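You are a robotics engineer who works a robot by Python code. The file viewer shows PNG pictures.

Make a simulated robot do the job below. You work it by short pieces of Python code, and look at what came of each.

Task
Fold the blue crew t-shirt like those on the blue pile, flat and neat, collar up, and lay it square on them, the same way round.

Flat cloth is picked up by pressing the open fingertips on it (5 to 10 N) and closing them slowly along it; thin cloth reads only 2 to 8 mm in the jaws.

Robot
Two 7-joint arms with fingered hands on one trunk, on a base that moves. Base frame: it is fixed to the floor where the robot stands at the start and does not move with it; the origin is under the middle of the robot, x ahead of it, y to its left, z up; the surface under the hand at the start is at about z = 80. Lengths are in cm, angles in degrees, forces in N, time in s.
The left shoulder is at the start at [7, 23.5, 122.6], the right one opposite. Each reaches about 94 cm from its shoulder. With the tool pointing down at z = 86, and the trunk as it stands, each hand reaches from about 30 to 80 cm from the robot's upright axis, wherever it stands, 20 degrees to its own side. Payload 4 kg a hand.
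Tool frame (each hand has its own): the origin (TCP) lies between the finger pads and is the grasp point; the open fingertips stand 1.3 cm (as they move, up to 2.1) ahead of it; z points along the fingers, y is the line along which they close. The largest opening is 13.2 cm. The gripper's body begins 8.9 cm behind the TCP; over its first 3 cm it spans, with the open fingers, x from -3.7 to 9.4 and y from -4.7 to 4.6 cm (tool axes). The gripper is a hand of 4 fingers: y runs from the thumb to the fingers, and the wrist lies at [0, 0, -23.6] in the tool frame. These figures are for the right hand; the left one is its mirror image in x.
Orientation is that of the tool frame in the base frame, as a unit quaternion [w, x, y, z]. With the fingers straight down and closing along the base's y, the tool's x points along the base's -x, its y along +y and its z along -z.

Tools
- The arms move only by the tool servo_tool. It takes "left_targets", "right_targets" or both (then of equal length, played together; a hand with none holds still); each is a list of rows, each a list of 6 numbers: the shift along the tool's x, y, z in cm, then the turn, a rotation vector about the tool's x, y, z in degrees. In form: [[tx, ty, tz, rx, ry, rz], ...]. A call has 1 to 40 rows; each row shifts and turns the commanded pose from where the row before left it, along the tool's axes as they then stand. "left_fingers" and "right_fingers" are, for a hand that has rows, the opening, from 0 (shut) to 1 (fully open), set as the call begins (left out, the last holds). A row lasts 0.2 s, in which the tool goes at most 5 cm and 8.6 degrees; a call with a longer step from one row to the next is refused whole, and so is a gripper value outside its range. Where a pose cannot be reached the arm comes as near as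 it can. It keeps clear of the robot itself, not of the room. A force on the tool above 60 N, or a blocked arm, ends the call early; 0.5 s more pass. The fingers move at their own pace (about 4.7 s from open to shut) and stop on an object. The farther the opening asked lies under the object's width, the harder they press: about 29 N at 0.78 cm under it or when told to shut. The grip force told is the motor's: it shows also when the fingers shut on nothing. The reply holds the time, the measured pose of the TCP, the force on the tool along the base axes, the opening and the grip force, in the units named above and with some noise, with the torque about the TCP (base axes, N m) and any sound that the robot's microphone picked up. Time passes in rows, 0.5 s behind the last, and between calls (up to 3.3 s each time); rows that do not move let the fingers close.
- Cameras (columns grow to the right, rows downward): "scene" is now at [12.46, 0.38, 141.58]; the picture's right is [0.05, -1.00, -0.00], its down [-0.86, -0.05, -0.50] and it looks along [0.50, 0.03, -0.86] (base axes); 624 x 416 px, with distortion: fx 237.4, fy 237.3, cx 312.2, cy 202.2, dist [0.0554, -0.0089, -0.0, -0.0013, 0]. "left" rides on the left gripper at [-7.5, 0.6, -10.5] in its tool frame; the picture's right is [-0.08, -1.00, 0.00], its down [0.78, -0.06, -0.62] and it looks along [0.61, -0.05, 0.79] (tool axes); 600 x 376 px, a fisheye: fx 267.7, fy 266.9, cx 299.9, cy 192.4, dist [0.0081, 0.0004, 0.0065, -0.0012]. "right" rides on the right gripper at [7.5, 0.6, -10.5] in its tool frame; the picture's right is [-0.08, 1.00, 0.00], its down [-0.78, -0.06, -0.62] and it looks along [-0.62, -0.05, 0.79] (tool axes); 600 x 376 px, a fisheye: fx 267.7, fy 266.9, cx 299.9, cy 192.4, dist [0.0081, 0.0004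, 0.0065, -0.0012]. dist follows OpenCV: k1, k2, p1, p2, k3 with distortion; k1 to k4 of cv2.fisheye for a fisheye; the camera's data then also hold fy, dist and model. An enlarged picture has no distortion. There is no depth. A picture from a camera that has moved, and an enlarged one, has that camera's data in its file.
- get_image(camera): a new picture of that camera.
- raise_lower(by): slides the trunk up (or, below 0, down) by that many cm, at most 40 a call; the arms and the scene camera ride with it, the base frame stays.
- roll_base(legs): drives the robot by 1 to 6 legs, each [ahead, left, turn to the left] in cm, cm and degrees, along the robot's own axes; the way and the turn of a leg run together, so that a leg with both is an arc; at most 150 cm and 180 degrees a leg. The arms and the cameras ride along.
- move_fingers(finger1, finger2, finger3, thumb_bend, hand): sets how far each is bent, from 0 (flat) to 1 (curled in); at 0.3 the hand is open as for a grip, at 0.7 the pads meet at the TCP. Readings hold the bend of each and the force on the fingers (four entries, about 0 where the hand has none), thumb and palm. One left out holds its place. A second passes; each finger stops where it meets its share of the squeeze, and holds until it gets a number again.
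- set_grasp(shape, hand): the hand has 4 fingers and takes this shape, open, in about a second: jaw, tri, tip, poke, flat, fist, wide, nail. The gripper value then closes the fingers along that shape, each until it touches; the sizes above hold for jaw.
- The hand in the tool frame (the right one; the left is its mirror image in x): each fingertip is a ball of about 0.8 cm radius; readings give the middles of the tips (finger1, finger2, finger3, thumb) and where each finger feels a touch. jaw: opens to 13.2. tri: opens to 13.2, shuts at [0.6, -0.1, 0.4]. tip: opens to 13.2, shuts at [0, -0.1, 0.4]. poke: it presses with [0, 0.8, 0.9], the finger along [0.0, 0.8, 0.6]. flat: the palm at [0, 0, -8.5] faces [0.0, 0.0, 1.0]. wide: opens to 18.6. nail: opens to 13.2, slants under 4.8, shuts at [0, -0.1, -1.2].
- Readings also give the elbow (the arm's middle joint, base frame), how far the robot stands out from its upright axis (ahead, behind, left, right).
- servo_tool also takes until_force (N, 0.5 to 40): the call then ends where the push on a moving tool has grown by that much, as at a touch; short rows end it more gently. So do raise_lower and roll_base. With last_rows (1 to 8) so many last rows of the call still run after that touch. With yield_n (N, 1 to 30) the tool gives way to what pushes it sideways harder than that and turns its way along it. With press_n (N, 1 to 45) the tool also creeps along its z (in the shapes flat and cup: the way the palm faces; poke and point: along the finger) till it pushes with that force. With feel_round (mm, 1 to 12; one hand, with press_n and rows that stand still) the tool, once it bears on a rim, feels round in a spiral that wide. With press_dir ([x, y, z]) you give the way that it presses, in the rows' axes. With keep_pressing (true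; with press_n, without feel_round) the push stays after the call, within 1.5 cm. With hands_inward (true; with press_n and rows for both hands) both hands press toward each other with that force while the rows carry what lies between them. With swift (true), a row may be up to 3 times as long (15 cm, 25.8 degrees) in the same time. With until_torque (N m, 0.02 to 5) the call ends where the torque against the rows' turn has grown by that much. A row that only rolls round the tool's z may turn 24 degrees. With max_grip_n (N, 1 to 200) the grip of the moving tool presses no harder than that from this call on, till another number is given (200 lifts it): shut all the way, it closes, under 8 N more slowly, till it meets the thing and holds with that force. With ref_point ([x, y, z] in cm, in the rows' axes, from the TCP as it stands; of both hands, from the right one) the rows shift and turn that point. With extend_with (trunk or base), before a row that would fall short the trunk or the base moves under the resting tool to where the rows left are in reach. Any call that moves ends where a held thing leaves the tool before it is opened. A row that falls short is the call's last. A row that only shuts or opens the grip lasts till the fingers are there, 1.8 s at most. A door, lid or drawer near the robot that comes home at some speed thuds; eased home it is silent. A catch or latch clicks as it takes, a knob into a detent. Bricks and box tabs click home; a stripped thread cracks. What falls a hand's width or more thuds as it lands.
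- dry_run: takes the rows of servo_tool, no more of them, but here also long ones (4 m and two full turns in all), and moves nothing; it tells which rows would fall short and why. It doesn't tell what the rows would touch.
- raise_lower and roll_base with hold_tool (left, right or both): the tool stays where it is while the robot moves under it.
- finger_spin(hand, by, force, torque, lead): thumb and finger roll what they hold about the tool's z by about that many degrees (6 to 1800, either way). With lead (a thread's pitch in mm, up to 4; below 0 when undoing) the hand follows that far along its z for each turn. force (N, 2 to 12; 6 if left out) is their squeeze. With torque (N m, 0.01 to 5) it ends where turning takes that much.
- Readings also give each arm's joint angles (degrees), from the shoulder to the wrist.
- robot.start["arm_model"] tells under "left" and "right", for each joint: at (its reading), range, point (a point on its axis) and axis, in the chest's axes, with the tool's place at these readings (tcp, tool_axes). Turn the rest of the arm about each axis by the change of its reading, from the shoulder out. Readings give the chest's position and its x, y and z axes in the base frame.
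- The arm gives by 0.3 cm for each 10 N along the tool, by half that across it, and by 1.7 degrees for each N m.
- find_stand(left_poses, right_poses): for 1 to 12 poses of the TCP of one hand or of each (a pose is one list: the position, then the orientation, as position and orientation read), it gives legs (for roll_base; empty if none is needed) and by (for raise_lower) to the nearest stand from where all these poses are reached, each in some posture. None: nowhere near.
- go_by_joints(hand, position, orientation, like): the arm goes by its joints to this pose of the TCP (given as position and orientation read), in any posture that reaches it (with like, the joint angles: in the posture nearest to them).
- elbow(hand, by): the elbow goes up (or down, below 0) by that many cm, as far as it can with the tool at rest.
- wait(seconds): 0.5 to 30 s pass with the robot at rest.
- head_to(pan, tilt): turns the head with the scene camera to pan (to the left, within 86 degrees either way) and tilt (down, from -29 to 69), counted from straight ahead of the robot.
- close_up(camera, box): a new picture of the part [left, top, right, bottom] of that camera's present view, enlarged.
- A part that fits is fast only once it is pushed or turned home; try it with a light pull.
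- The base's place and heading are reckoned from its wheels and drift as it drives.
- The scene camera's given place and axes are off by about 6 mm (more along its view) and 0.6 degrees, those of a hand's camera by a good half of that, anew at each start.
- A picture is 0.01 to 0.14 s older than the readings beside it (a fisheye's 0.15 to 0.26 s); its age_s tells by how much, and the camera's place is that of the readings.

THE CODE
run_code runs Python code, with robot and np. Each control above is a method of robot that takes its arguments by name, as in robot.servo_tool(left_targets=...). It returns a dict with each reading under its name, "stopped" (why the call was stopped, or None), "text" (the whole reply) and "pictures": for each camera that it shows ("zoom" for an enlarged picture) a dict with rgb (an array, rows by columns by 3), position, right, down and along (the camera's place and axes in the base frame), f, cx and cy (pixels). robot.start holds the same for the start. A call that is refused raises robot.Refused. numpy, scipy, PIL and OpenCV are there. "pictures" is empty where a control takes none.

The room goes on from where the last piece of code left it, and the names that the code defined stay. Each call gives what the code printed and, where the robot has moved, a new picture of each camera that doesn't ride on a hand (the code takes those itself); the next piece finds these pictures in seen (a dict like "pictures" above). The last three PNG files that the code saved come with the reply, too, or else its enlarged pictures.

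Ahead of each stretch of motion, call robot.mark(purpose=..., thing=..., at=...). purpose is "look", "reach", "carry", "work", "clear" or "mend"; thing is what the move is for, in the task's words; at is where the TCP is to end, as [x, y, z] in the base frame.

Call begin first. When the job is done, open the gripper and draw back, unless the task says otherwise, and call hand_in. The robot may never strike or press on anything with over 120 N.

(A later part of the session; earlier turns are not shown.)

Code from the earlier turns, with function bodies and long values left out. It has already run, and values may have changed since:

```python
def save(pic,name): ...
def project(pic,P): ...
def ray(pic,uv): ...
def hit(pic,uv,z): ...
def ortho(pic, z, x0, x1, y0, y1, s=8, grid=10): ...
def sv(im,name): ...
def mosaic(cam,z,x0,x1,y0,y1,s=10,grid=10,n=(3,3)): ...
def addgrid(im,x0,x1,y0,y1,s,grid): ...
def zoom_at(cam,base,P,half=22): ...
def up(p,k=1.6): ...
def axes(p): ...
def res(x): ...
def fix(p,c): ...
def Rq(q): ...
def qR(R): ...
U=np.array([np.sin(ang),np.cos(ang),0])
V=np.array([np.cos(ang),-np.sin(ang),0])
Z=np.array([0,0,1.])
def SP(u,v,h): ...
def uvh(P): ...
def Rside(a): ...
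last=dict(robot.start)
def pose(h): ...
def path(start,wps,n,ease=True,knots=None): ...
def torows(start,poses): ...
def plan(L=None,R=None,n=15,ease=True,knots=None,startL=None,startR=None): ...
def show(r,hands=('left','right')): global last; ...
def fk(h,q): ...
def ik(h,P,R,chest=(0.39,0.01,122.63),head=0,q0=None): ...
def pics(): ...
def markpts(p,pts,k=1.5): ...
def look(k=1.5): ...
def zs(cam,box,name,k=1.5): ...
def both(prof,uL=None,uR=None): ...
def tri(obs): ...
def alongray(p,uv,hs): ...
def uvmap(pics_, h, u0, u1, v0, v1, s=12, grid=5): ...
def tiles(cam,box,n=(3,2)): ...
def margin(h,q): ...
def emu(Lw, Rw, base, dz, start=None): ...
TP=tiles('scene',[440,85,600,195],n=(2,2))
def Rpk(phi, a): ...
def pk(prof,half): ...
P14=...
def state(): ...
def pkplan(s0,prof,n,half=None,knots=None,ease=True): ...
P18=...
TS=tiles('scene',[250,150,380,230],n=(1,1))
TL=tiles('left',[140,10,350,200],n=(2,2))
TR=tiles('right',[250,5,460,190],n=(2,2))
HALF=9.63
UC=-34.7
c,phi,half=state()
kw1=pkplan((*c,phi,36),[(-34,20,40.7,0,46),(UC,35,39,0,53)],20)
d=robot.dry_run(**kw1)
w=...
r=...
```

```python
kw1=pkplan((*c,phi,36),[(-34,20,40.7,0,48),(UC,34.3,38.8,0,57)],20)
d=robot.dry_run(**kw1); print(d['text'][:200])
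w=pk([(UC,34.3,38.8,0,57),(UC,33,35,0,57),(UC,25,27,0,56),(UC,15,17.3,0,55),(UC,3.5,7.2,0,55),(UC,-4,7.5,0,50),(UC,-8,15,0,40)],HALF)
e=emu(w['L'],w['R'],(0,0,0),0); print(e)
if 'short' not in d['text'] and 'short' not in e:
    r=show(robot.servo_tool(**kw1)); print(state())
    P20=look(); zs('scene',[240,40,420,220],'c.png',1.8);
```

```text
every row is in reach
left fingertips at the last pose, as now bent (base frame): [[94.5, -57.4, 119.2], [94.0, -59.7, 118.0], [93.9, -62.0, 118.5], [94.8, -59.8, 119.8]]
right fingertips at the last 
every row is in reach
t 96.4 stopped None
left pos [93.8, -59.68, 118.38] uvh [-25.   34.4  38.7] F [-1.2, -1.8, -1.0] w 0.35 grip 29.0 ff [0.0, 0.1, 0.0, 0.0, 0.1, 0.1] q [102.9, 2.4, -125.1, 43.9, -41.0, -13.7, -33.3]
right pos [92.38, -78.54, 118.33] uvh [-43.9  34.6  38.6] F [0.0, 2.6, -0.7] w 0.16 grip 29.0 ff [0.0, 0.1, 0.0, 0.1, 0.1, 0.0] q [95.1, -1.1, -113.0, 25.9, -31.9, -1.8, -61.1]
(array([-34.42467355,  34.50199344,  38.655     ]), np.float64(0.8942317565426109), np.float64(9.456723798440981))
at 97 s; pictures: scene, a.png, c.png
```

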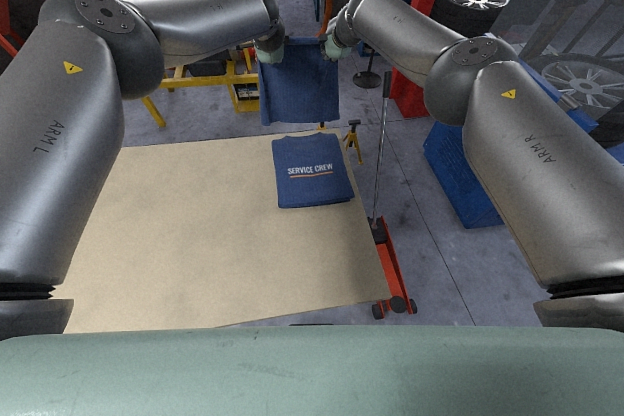

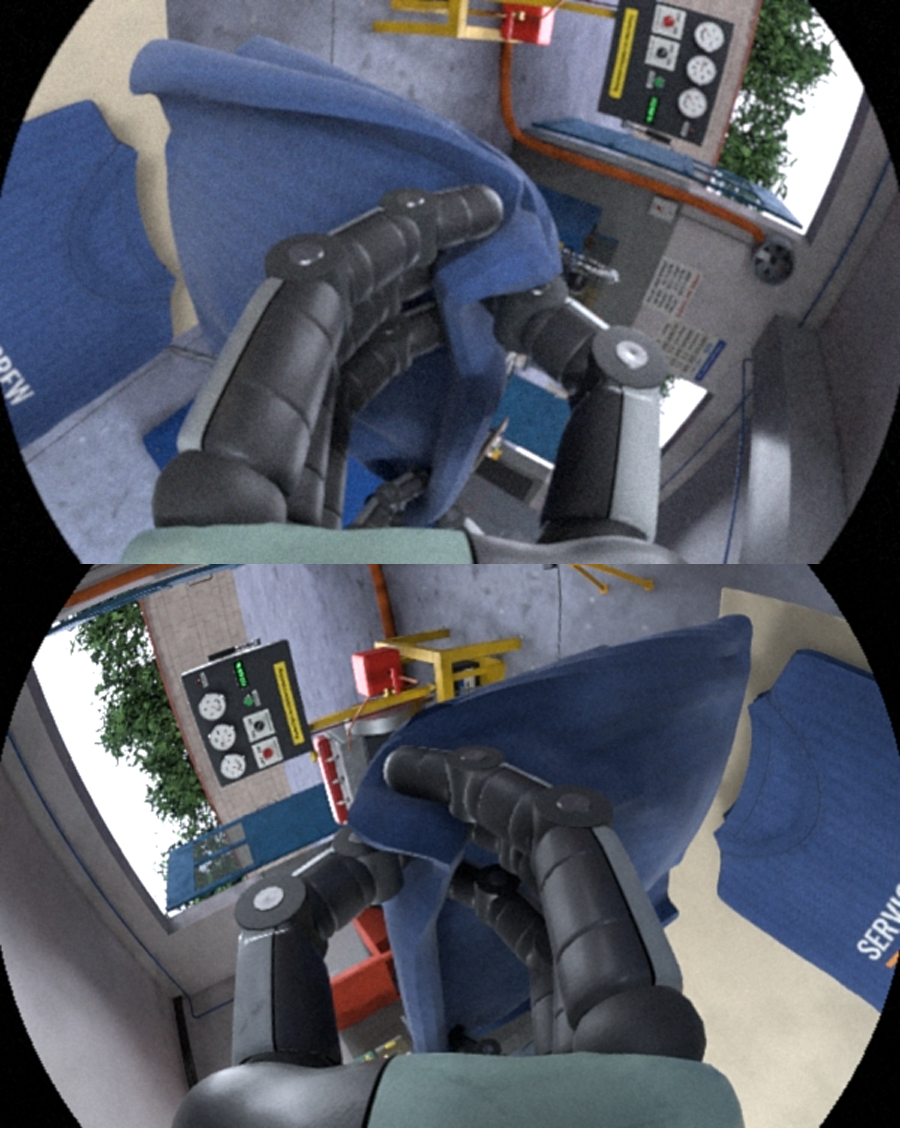

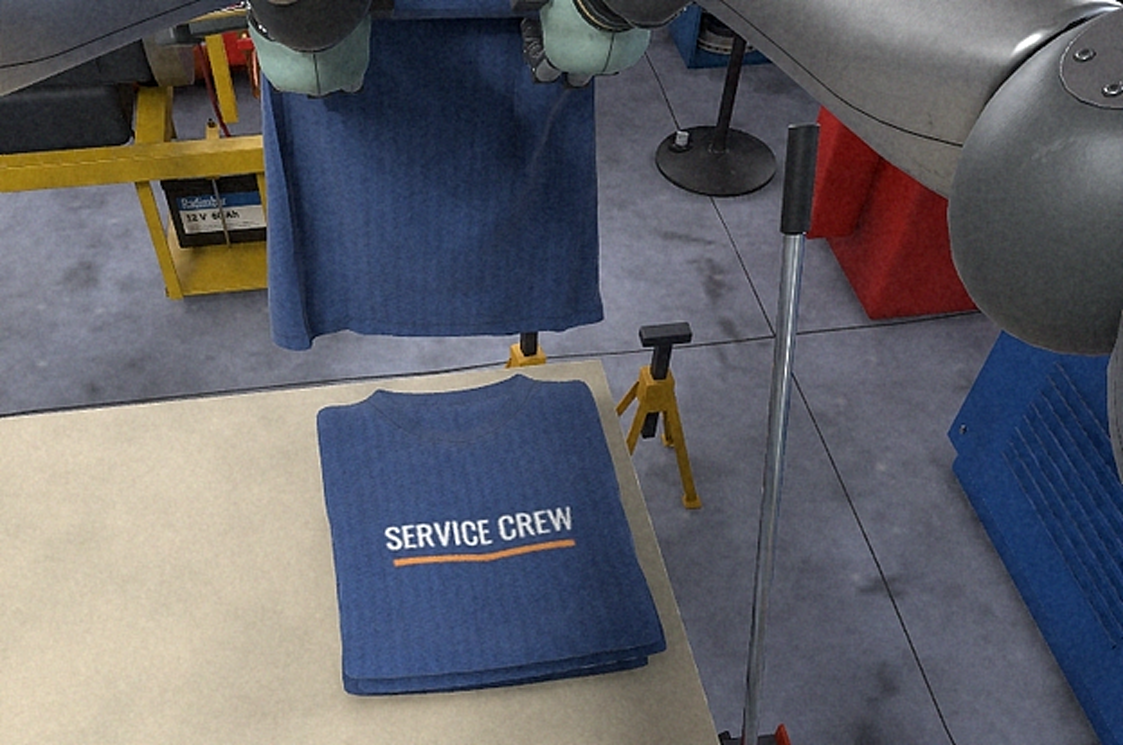

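```python
TPILE=tiles('scene',[250,100,380,225],n=(2,2))
sv(np.hstack([uvmap(TPILE,4.3,-55,-12,-6,48,s=12),uvmap([P20['left']],4.3,-55,-12,-6,48,s=12),uvmap([P20['right']],4.3,-55,-12,-6,48,s=12)]),'a.png')
zz=robot.close_up(camera='scene',box=[240,40,420,220])['pictures']['zoom']
print('hemL bulge',np.round(uvh(tri([(zz,np.array([290,348])/1.8),(P20['left'],np.array([130,80])/1.5)])[0]),1))
print('hemR',np.round(uvh(tri([(zz,np.array([603,318])/1.8),(P20['right'],np.array([748,618-564])/1.5)])[0]),1))
```

```text
hemL bulge [-19.   33.1  12.4]
hemR [-50.   36.5   9.1]
at 98 s; pictures: a.png
```

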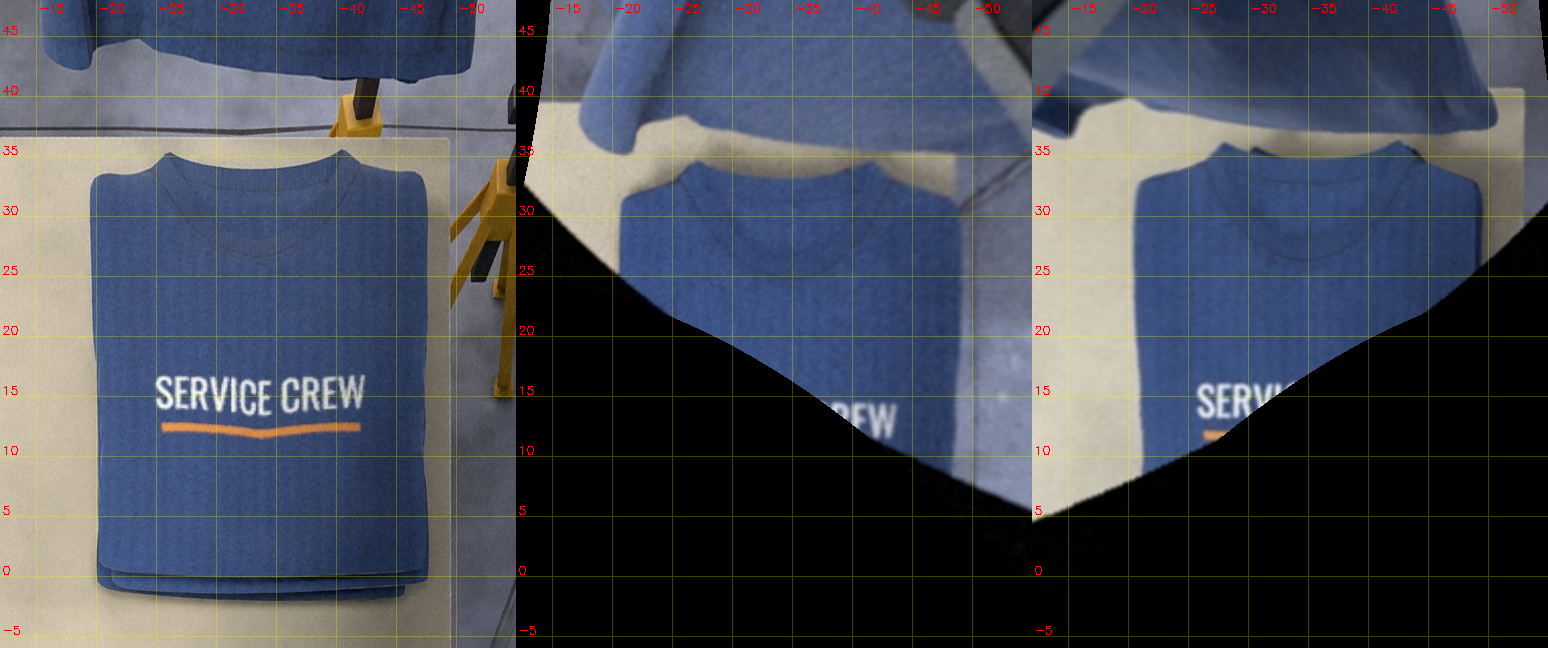

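```python
UC=-35.2
c,phi,half=state()
kw=pkplan((*c,phi,57),[(-34.8,32.9,34.9,0,57),(UC,29.6,31.3,0,57),(UC,24.6,26.5,0,56),(UC,15,17.4,0,55),(UC,8.2,11,0,55),(UC,4.2,7.7,0,55)],26,half=9.6)
d=robot.dry_run(**kw); print(d['text'][:200])
if 'short' not in d['text']:
    r=show(robot.servo_tool(**kw)); print(state())
    P21=look(); zs('scene',[245,105,385,225],'c.png',1.8)
    T21=tiles('scene',[250,100,380,225],n=(2,2))
    sv(np.hstack([uvmap(TPILE,4.3,-55,-12,-6,44,s=14),uvmap(T21,5.8,-55,-12,-6,44,s=14)]),'b.png')
```

```text
every row is in reach
left fingertips at the last pose, as now bent (base frame): [[64.6, -55.4, 88.0], [64.1, -57.7, 86.8], [64.0, -60.0, 87.3], [65.0, -57.8, 88.6]]
right fingertips at the last pose
t 103.6 stopped None
left pos [63.76, -57.73, 87.4] uvh [-25.7   4.3   7.7] F [-0.8, -1.8, 0.3] w 0.35 grip 29.1 ff [0.0, 1.0, 0.0, 0.0, 0.0, 0.0] q [78.3, 8.5, -127.3, 88.8, -47.9, -66.4, -3.2]
right pos [62.03, -76.68, 87.47] uvh [-44.8   4.3   7.8] F [1.9, 3.1, 4.5] w 0.16 grip 28.9 ff [0.0, 4.9, 0.0, 0.0, 0.0, 0.1] q [73.6, 31.7, -127.0, 94.7, 10.7, -52.6, -72.7]
(array([-35.26416453,   4.25860896,   7.735     ]), np.float64(-0.016237177502097407), np.float64(9.514466616684302))
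at 104 s; pictures: scene, a.png, c.png, b.png
```

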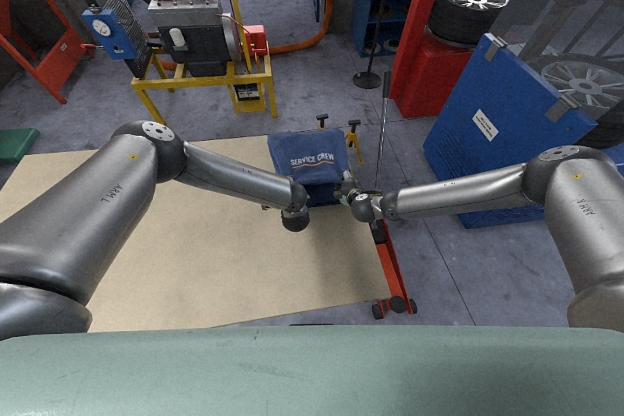

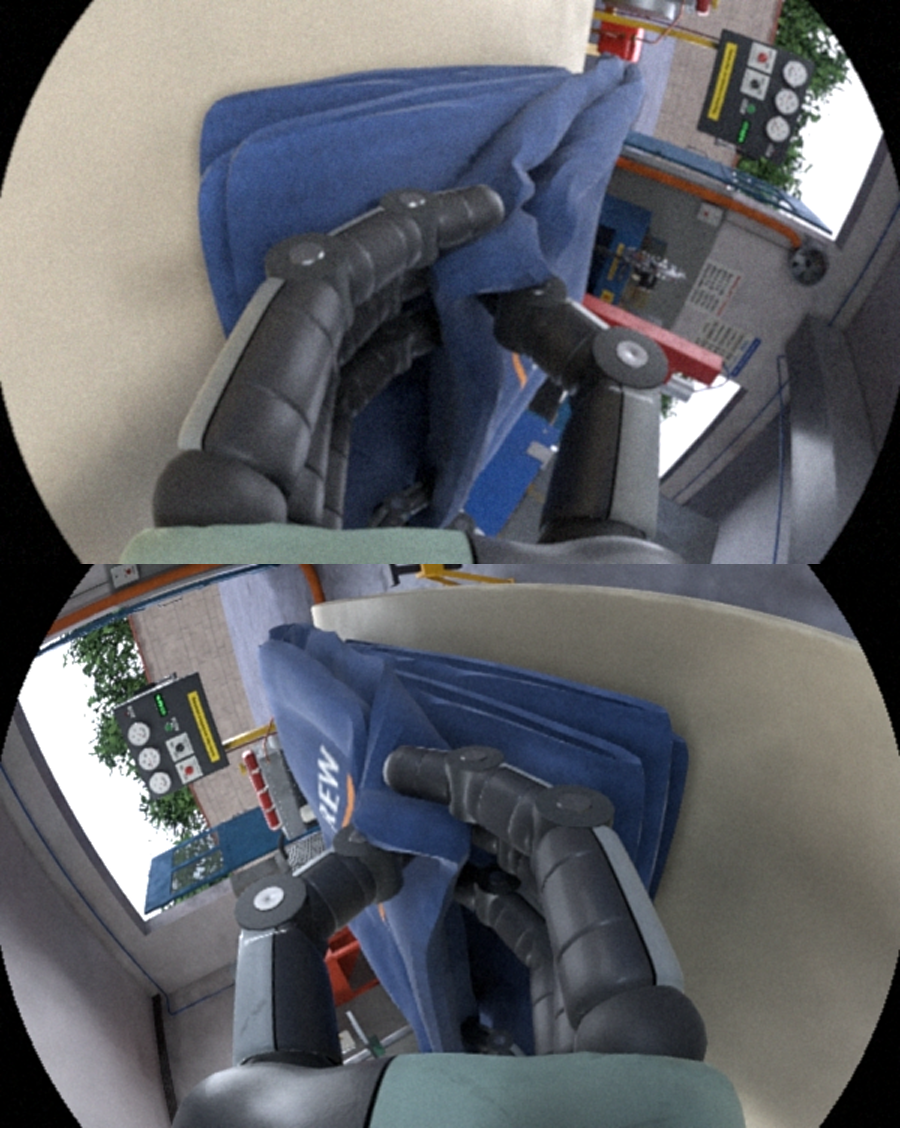

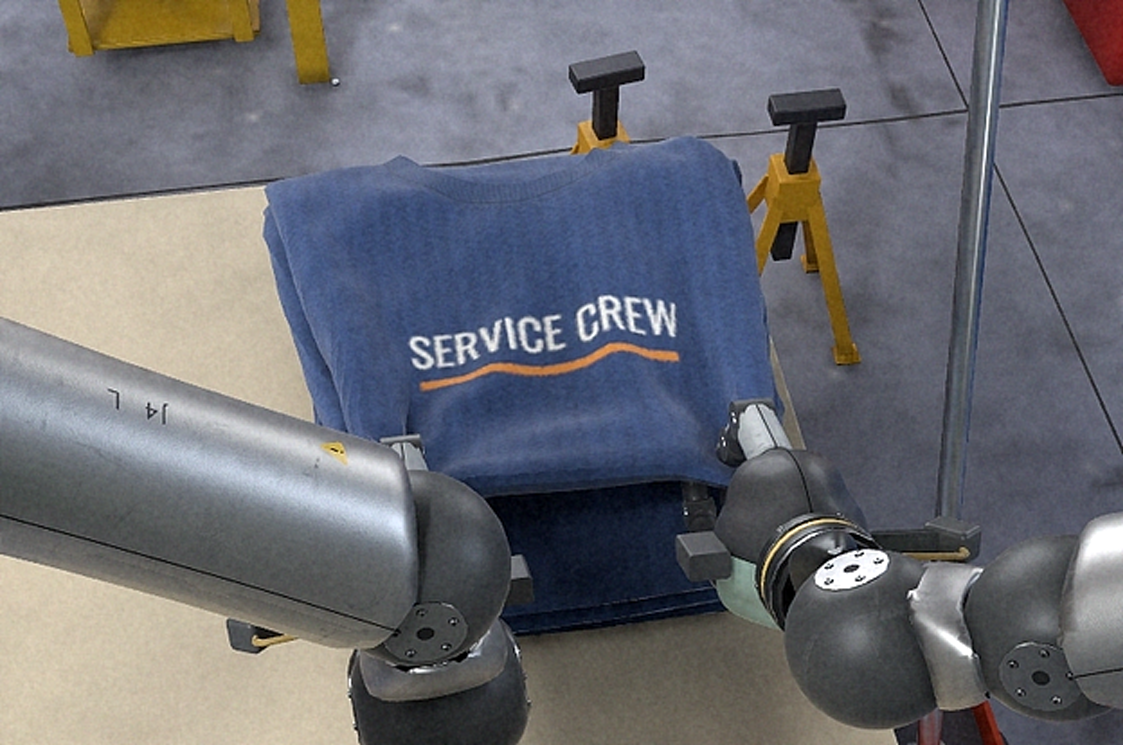

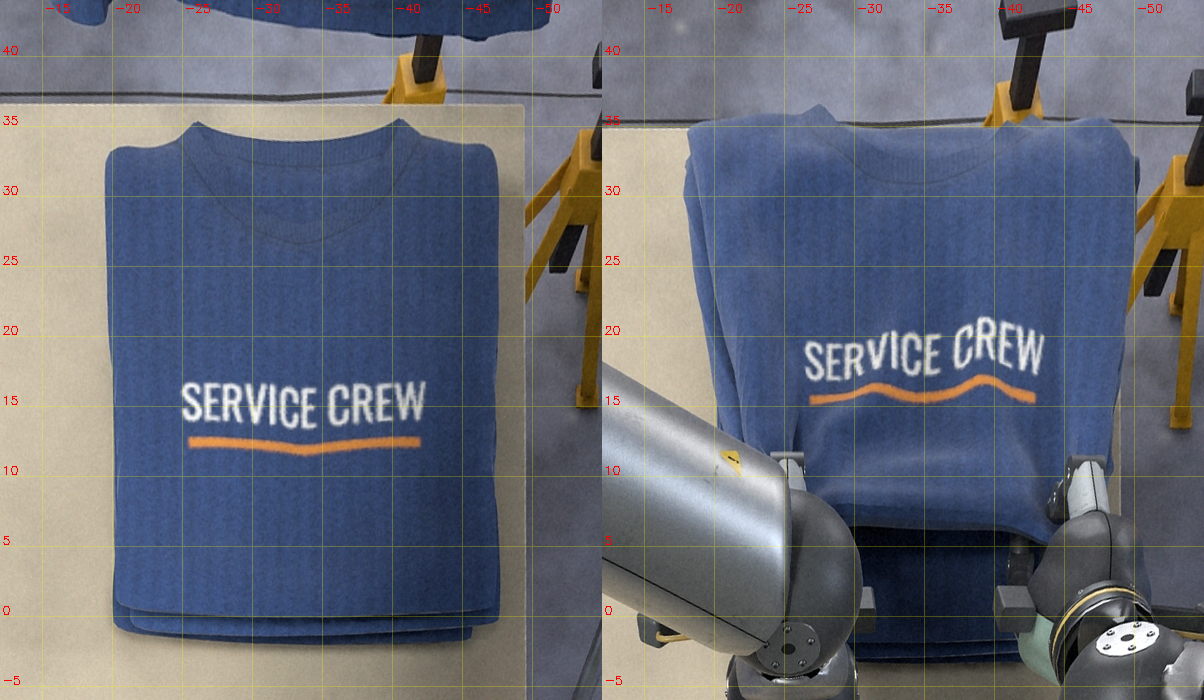

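```python
za=zs('left',[290,20,450,190],'a.png'); zb=zs('right',[160,25,330,200],'b.png')
zsn=robot.close_up(camera='scene',box=[245,105,385,225])['pictures']['zoom']
print('orange right end',[np.round(x,1) if i else np.round(uvh(x),1) for i,x in enumerate(tri([(zsn,np.array([678,356])/1.8),(P21['right'],np.array([349,777-564])/1.5)]))])
print('left shoulder',[np.round(x,1) if i else np.round(uvh(x),1) for i,x in enumerate(tri([(zsn,np.array([266,186])/1.8),(P21['left'],np.array([636,65])/1.5)]))])
print('right shoulder',[np.round(x,1) if i else np.round(uvh(x),1) for i,x in enumerate(tri([(zsn,np.array([692,138])/1.8),(P21['right'],np.array([261,645-564])/1.5)]))])
```

```text
orange right end [array([-42.7,  14.5,   7.2]), array([0.2, 0.2])]
left shoulder [array([-18.9,  33.4,   6.9]), array([0.6, 0.6])]
right shoulder [array([-48.7,  35. ,   6.6]), array([1.1, 1.1])]
at 104 s; pictures: a.png, b.png
```

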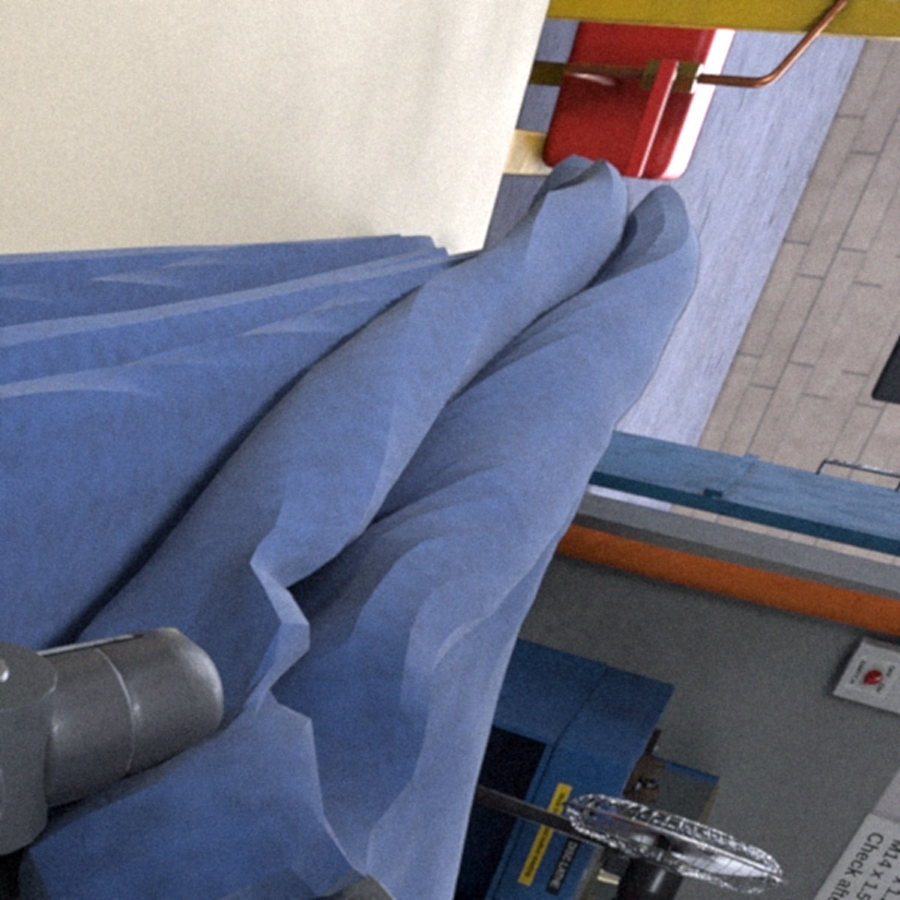

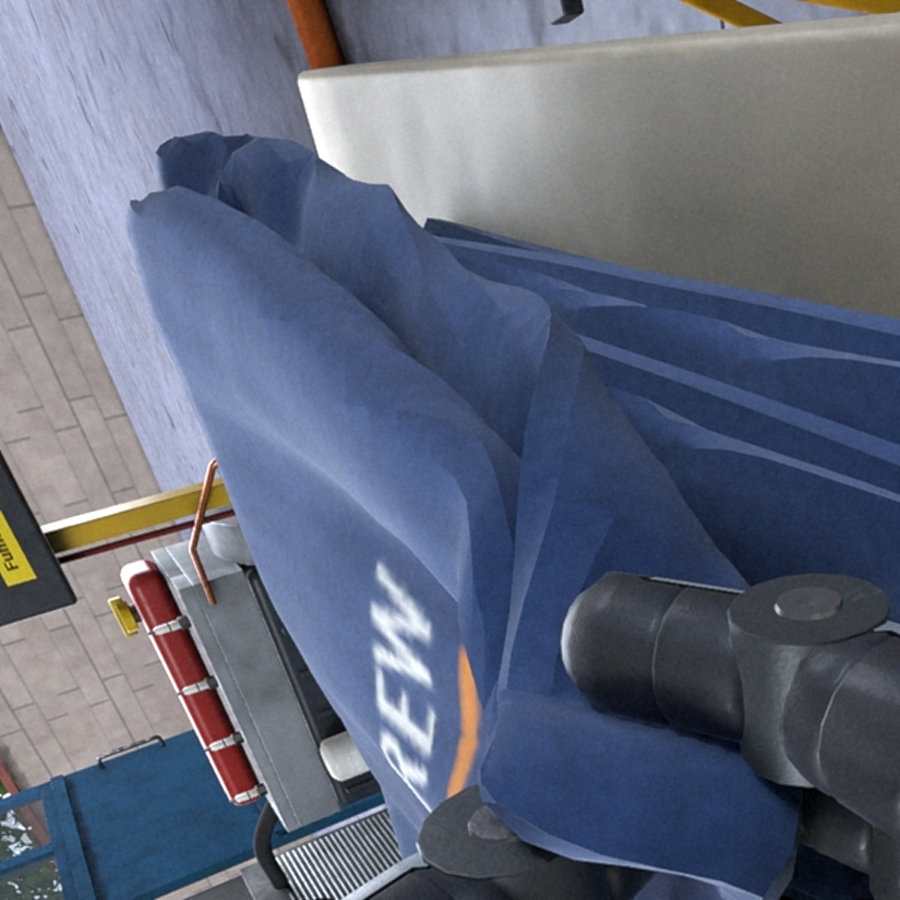

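```python
UC=-35.0
c,phi,half=state()
kw=pkplan((*c,phi,55),[(UC,2.4,8.0,0,55)],5,half=9.6)
r=show(robot.servo_tool(**kw))
c,phi,half=state()
kw=pkplan((*c,phi,55),[(UC,2.1,8.5,0,51),(UC,0,8.4,0,47),(UC,-4,8.4,0,44),(UC,-9,13,0,38)],16,half=9.6,knots=np.array([0,5,8,11,16])/16,ease=False)
d=robot.dry_run(**kw); print(d['text'][:200])
if 'short' not in d['text']:
    robot.mark(purpose='clear',thing='folded blue crew t-shirt on the blue pile',at=[float(v) for v in SP(UC-9.6,-9,13)])
    r=show(robot.servo_tool(left_fingers=0.33,right_fingers=0.33,**kw))
P22=look(); zs('scene',[245,105,385,225],'c.png',1.8)
T22=tiles('scene',[250,100,380,225],n=(2,2))
sv(np.hstack([uvmap(TPILE,4.6,-55,-12,-6,44,s=14),uvmap(T22,7,-55,-12,-6,44,s=14)]),'b.png')
```

```text
t 105.0 stopped None
left pos [61.94, -57.28, 87.64] uvh [-25.5   2.4   7.9] F [-0.9, -2.1, 0.3] w 0.35 grip 29.2 ff [0.1, 0.5, 0.1, 0.0, 0.0, 0.0] q [76.7, 10.2, -124.4, 92.0, -52.2, -69.2, -1.7]
right pos [60.25, -76.35, 87.64] uvh [-44.6   2.5   7.9] F [2.2, 2.3, 4.1] w 0.16 grip 29.4 ff [0.0, 4.1, 0.0, 0.0, 0.1, 0.0] q [74.0, 32.9, -128.2, 98.3, 12.3, -54.6, -73.9]
every row is in reach
left fingertips at the last pose, as now bent (base frame): [[51.6, -53.8, 93.2], [50.8, -56.0, 92.1], [50.9, -58.4, 92.7], [52.2, -56.2, 93.5]]
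right fingertips at the last pose
t 109.3 stopped None
left pos [50.65, -56.11, 92.77] uvh [-25.3  -8.9  13.1] F [-0.2, 0.5, -0.4] w 4.4 grip 0.1 ff [0.0, 0.1, 0.0, 0.0, 0.0, 0.0] q [85.6, 6.3, -119.2, 112.3, -84.3, -49.1, 33.5]
right pos [48.75, -75.23, 92.55] uvh [-44.5  -9.1  12.8] F [-0.2, -0.1, -0.3] w 4.46 grip 0.0 ff [0.1, 0.0, 0.0, 0.0, 0.0, 0.0] q [72.7, 44.4, -105.5, 121.3, -44.9, -57.6, -42.5]
at 109 s; pictures: scene, a.png, c.png, b.png
```

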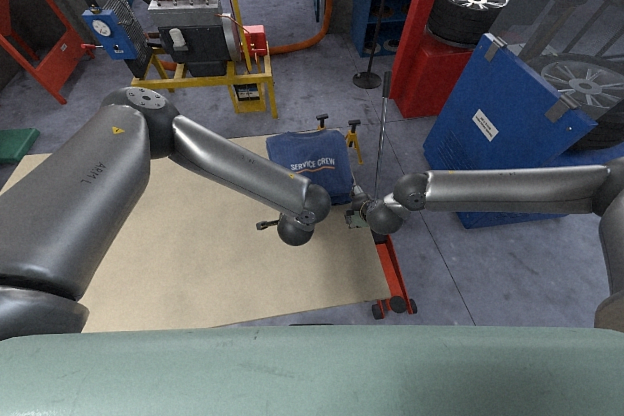

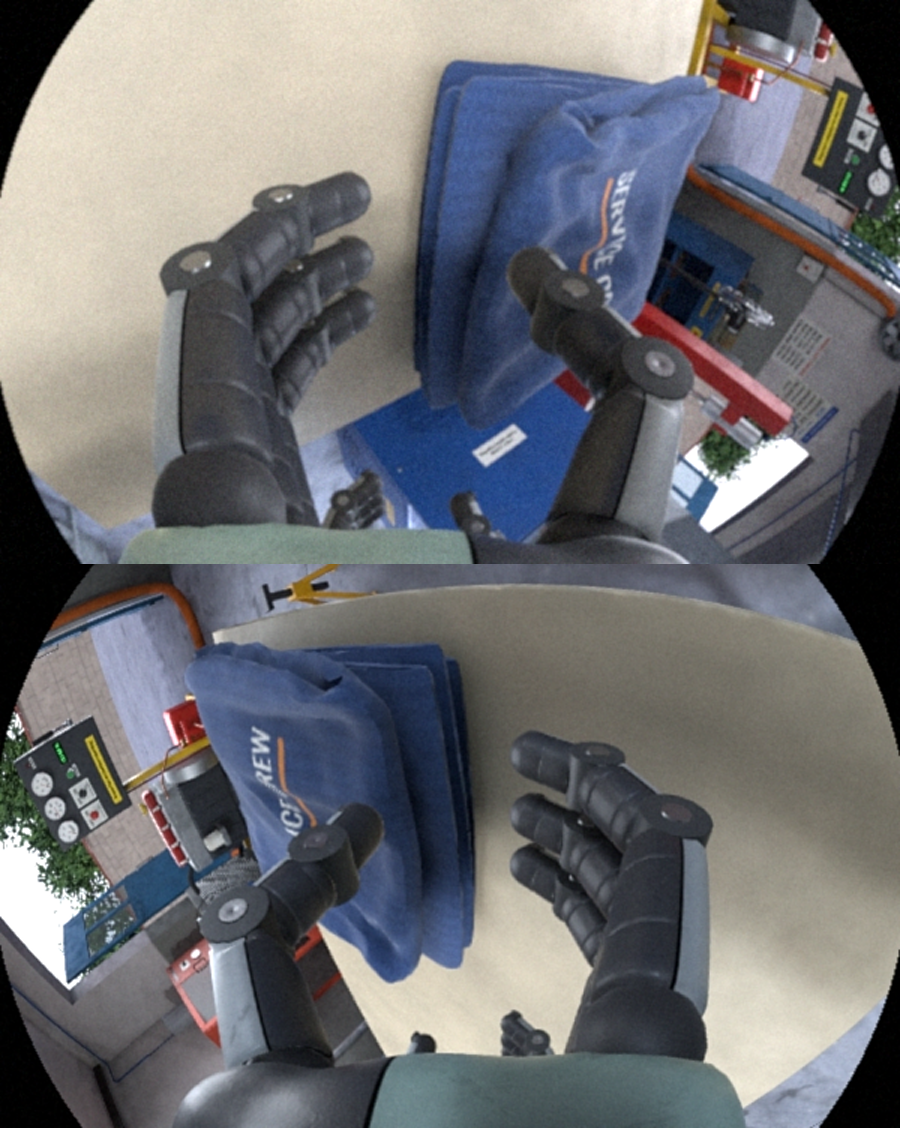

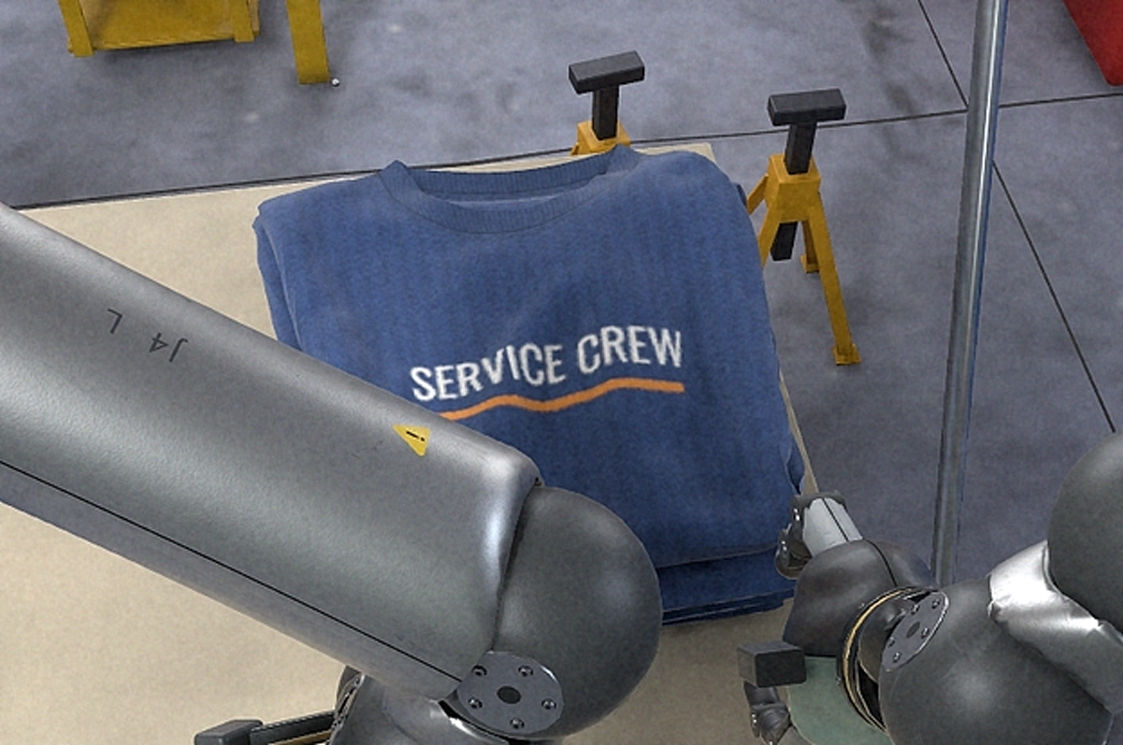

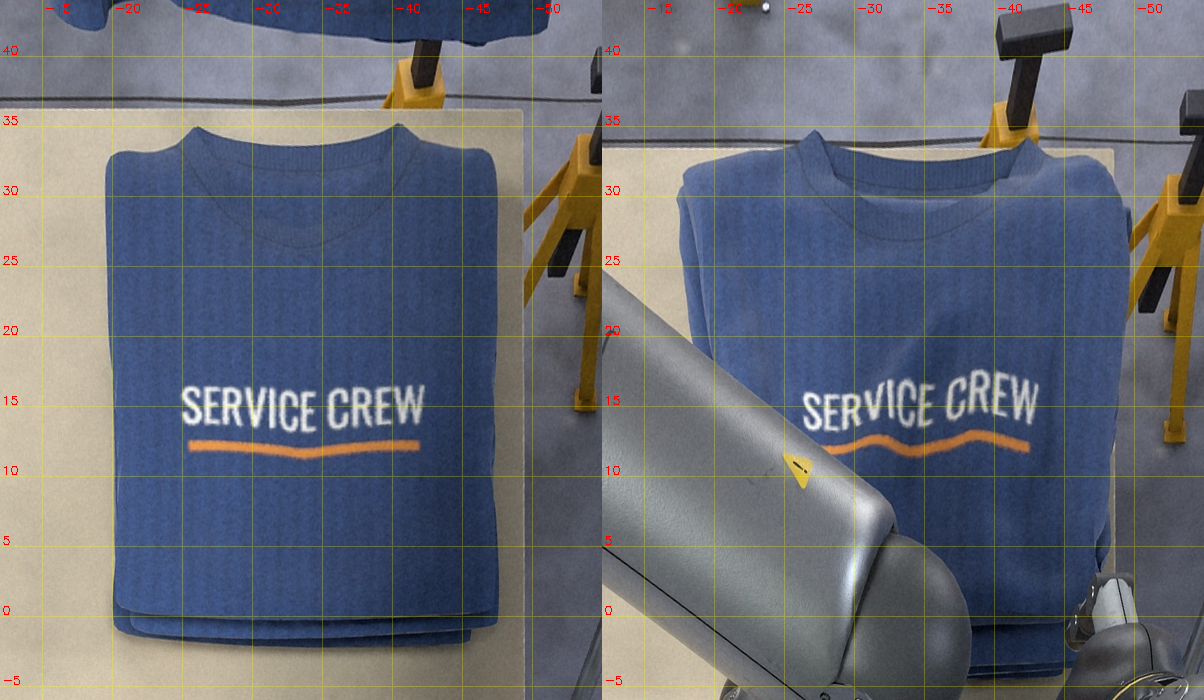

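```python
za=zs('left',[270,25,500,290],'a.png',1.7); zb=zs('right',[110,35,330,290],'b.png',1.7)
TL=tiles('left',[270,25,500,290],n=(1,2)); TR=tiles('right',[110,35,330,290],n=(1,2))
sv(np.hstack([uvmap(TL,5.5,-55,-12,-6,44,s=14),uvmap(TR,5.5,-55,-12,-6,44,s=14)]),'c.png')
```

```text
at 109 s; pictures: a.png, b.png, c.png
```

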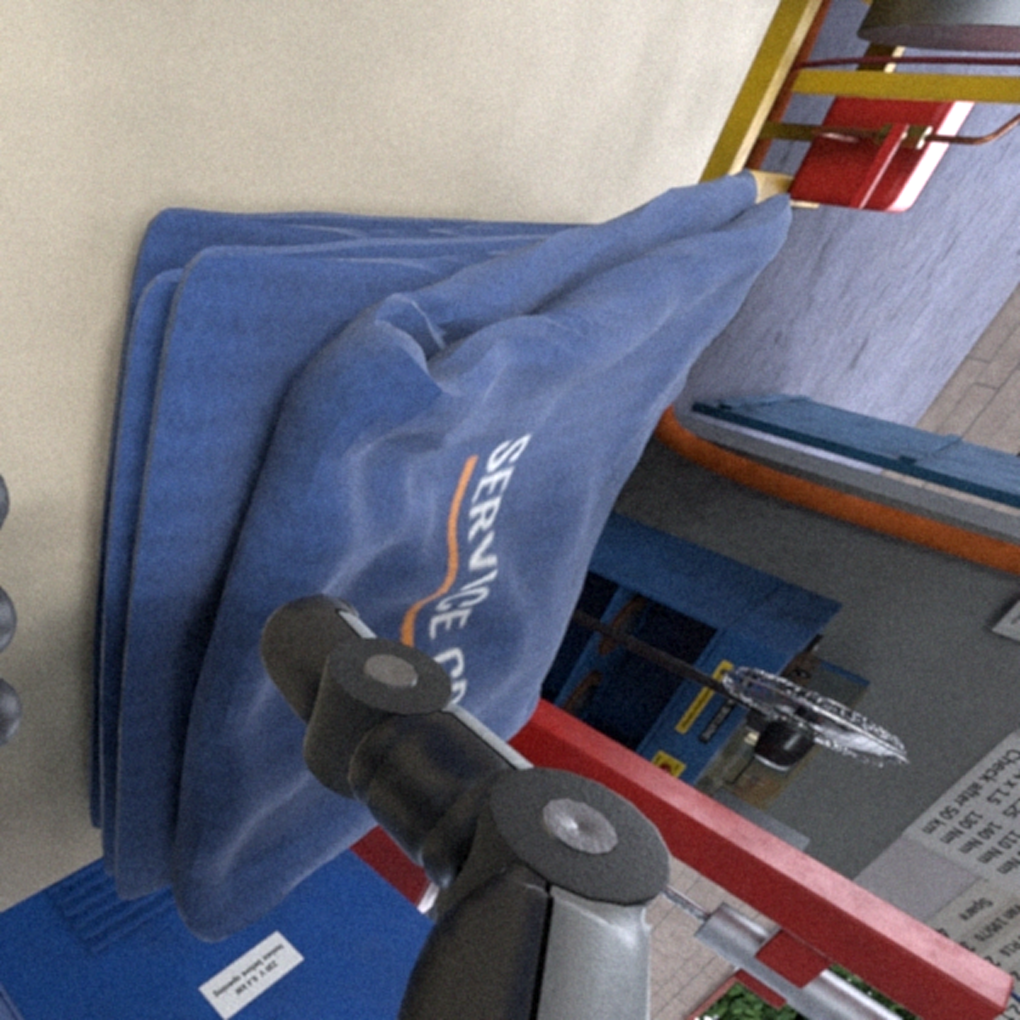

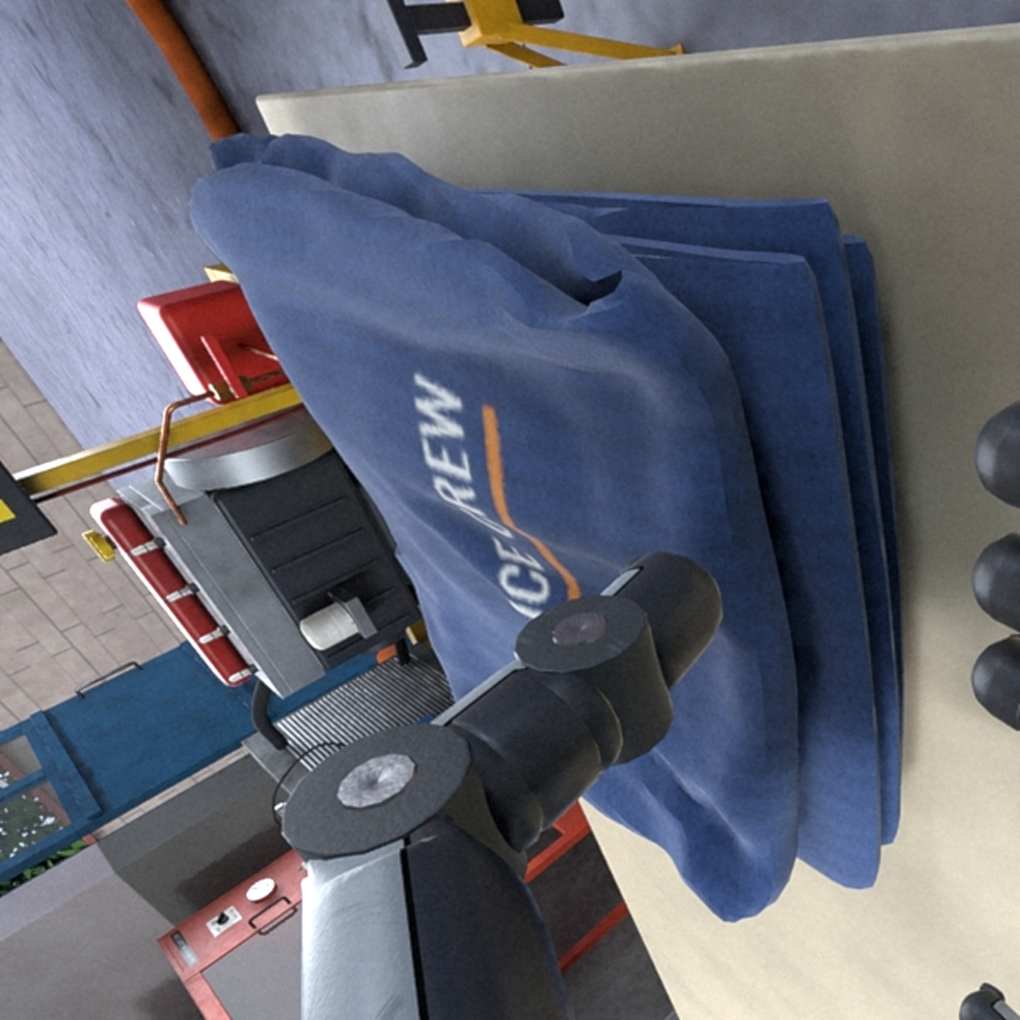

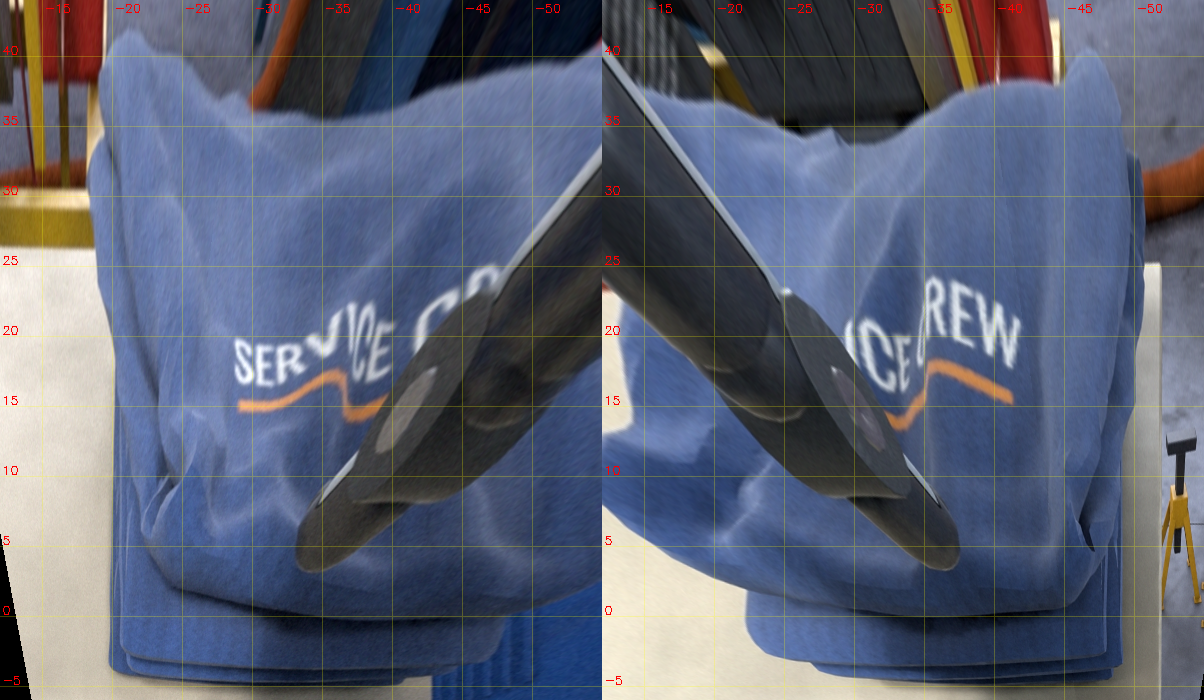

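```python
def atu(p,uv,u):
    d=ray(p,uv); o=uvh(p['position']); dd=np.stack([d@U,d@V,d@Z],-1); return np.round(o+dd*((u-o[0])/dd[:,:1]),1).tolist()
print('cams',np.round(uvh(za['position']),1),np.round(uvh(zb['position']),1))
print('right cam, left end:',atu(zb,np.array([[797,860],[775,900],[735,920],[700,900],[670,855],[630,830],[590,805],[870,885],[880,845]])/1.7,-23))
print('left cam, right end:',atu(za,np.array([[172,880],[185,925],[215,942],[250,925],[290,885],[350,850],[120,897]])/1.7,-46.5))
print('left cam far silhouettes',atu(za,np.array([[787,205],[750,178]])/1.7,-19.5))
zsn=robot.close_up(camera='scene',box=[245,105,385,225])['pictures']['zoom']
for nm,a_,pic,b_ in (('peak L',(488,401),za,(447,585)),('valley',(545,407),za,(408,615)),('peak R',(620,383),zb,(505,520)),('right end',(682,388),zb,(488,408))):
    X,e=tri([(zsn,np.array(a_)/1.8),(pic,np.array(b_)/1.7)]); print(nm,np.round(uvh(X),1),e)
# pile top from the earlier views
X,e=tri([(P20['scene'],project(P20['scene'],SP(-41.9,12.45,4.3))[0]),(TP[0],project(TP[0],SP(-42.7,12.9,4.3))[0])]); print('pile print',np.round(uvh(X),1),e)
```

```text
cams [-17.9 -15.8  21. ] [-51.9 -16.2  20.6]
right cam, left end: [[-23.0, 1.3, 6.0], [-23.0, 0.7, 8.1], [-23.0, 1.4, 9.8], [-23.0, 3.4, 10.0], [-23.0, 6.3, 9.1], [-23.0, 9.1, 9.2], [-23.0, 12.0, 9.3], [-23.0, -2.2, 5.1], [-23.0, -1.3, 3.2]]
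left cam, right end: [[-46.5, -0.6, 6.2], [-46.5, -1.6, 8.4], [-46.5, -1.1, 9.8], [-46.5, 0.8, 10.1], [-46.5, 3.8, 9.7], [-46.5, 7.9, 10.0], [-46.5, -3.2, 5.6]]
left cam far silhouettes [[-19.5, 38.7, 5.7], [-19.5, 118.4, -22.3]]
peak L [-31.1   9.4   9.8] [0.89, 0.89]
valley [-34.2  10.5   7.8] [0.5, 0.5]
peak R [-38.5  11.7   8.3] [0.06, 0.06]
right end [-42.4  11.9   7.2] [0.07, 0.07]
pile print [-41.7  12.    5. ] [0.12, 0.12]
at 109 s; pictures: 342_zoom.png
```

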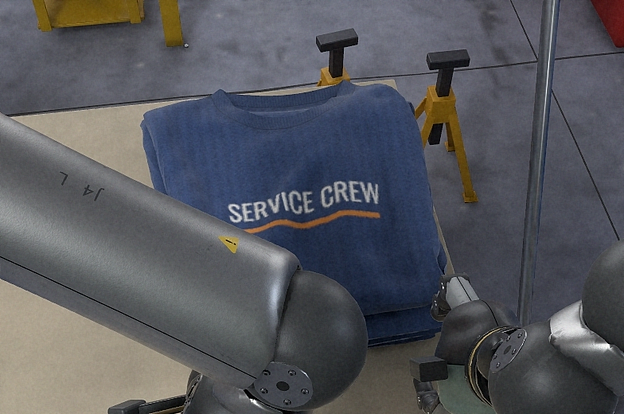

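```python
for a_ in (80,72):
    w=pk([(-34.8,0,17.5,0,62),(-34.8,10,16.5,0,a_),(-34.8,10,11,0,a_),(-34.8,10,17,0,a_),(-34.8,24,16,0,a_),(-34.8,24,11,0,a_)],8.8)
    print(a_,emu(w['L'],w['R'],(0,0,0),0))
    print(a_,'trunk -12',emu(w['L'],w['R'],(0,0,0),-12))
```

```text
80 every row is in reach
80 trunk -12 every row is in reach
72 every row is in reach
72 trunk -12 every row is in reach
at 109 s; pictures: scene
```

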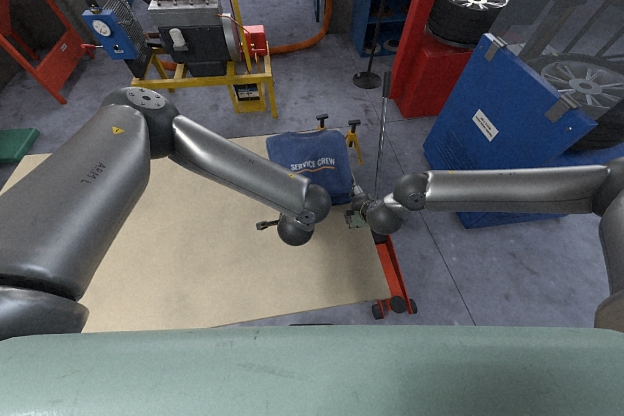

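```python
robot.mark(purpose='reach',thing='folded blue crew t-shirt, cross fold to pat flat',at=[float(v) for v in SP(-43.6,10,12)])
r=robot.set_grasp(shape='flat',hand='left'); r=show(robot.set_grasp(shape='flat',hand='right'))
print(r['left_fingertips'],r['right_fingertips'],r['left_bend'])
P23=look(); zs('scene',[245,150,405,260],'c.png',1.6);
```

```text
t 111.1 stopped None
left pos [50.66, -56.11, 92.75] uvh [-25.3  -8.9  13. ] F [-0.2, 0.6, -0.3] w 0.0 grip 0.0 ff [0.0, 0.1, 0.0, 0.0, 0.0, 0.0] q [85.6, 6.3, -119.2, 112.3, -84.3, -49.1, 33.5]
right pos [48.75, -75.24, 92.53] uvh [-44.5  -9.1  12.8] F [-0.3, -0.1, -0.3] w 12.61 grip 0.1 ff [0.0, 0.0, 0.0, 0.0, 0.1, 0.0] q [72.7, 44.4, -105.6, 121.3, -44.8, -57.7, -42.5]
[[-2.25, 1.02, 1.38], [0.1, 3.32, 1.59], [2.25, 0.84, 1.36], [-0.03, 2.13, -0.06]] [[2.36, 1.11, 1.43], [-0.01, 2.91, 1.64], [-2.37, 1.26, 1.5], [0.02, 1.96, 0.28]] [0.64, 0.51, 0.65, 0.33]
at 111 s; pictures: scene, a.png, c.png
```

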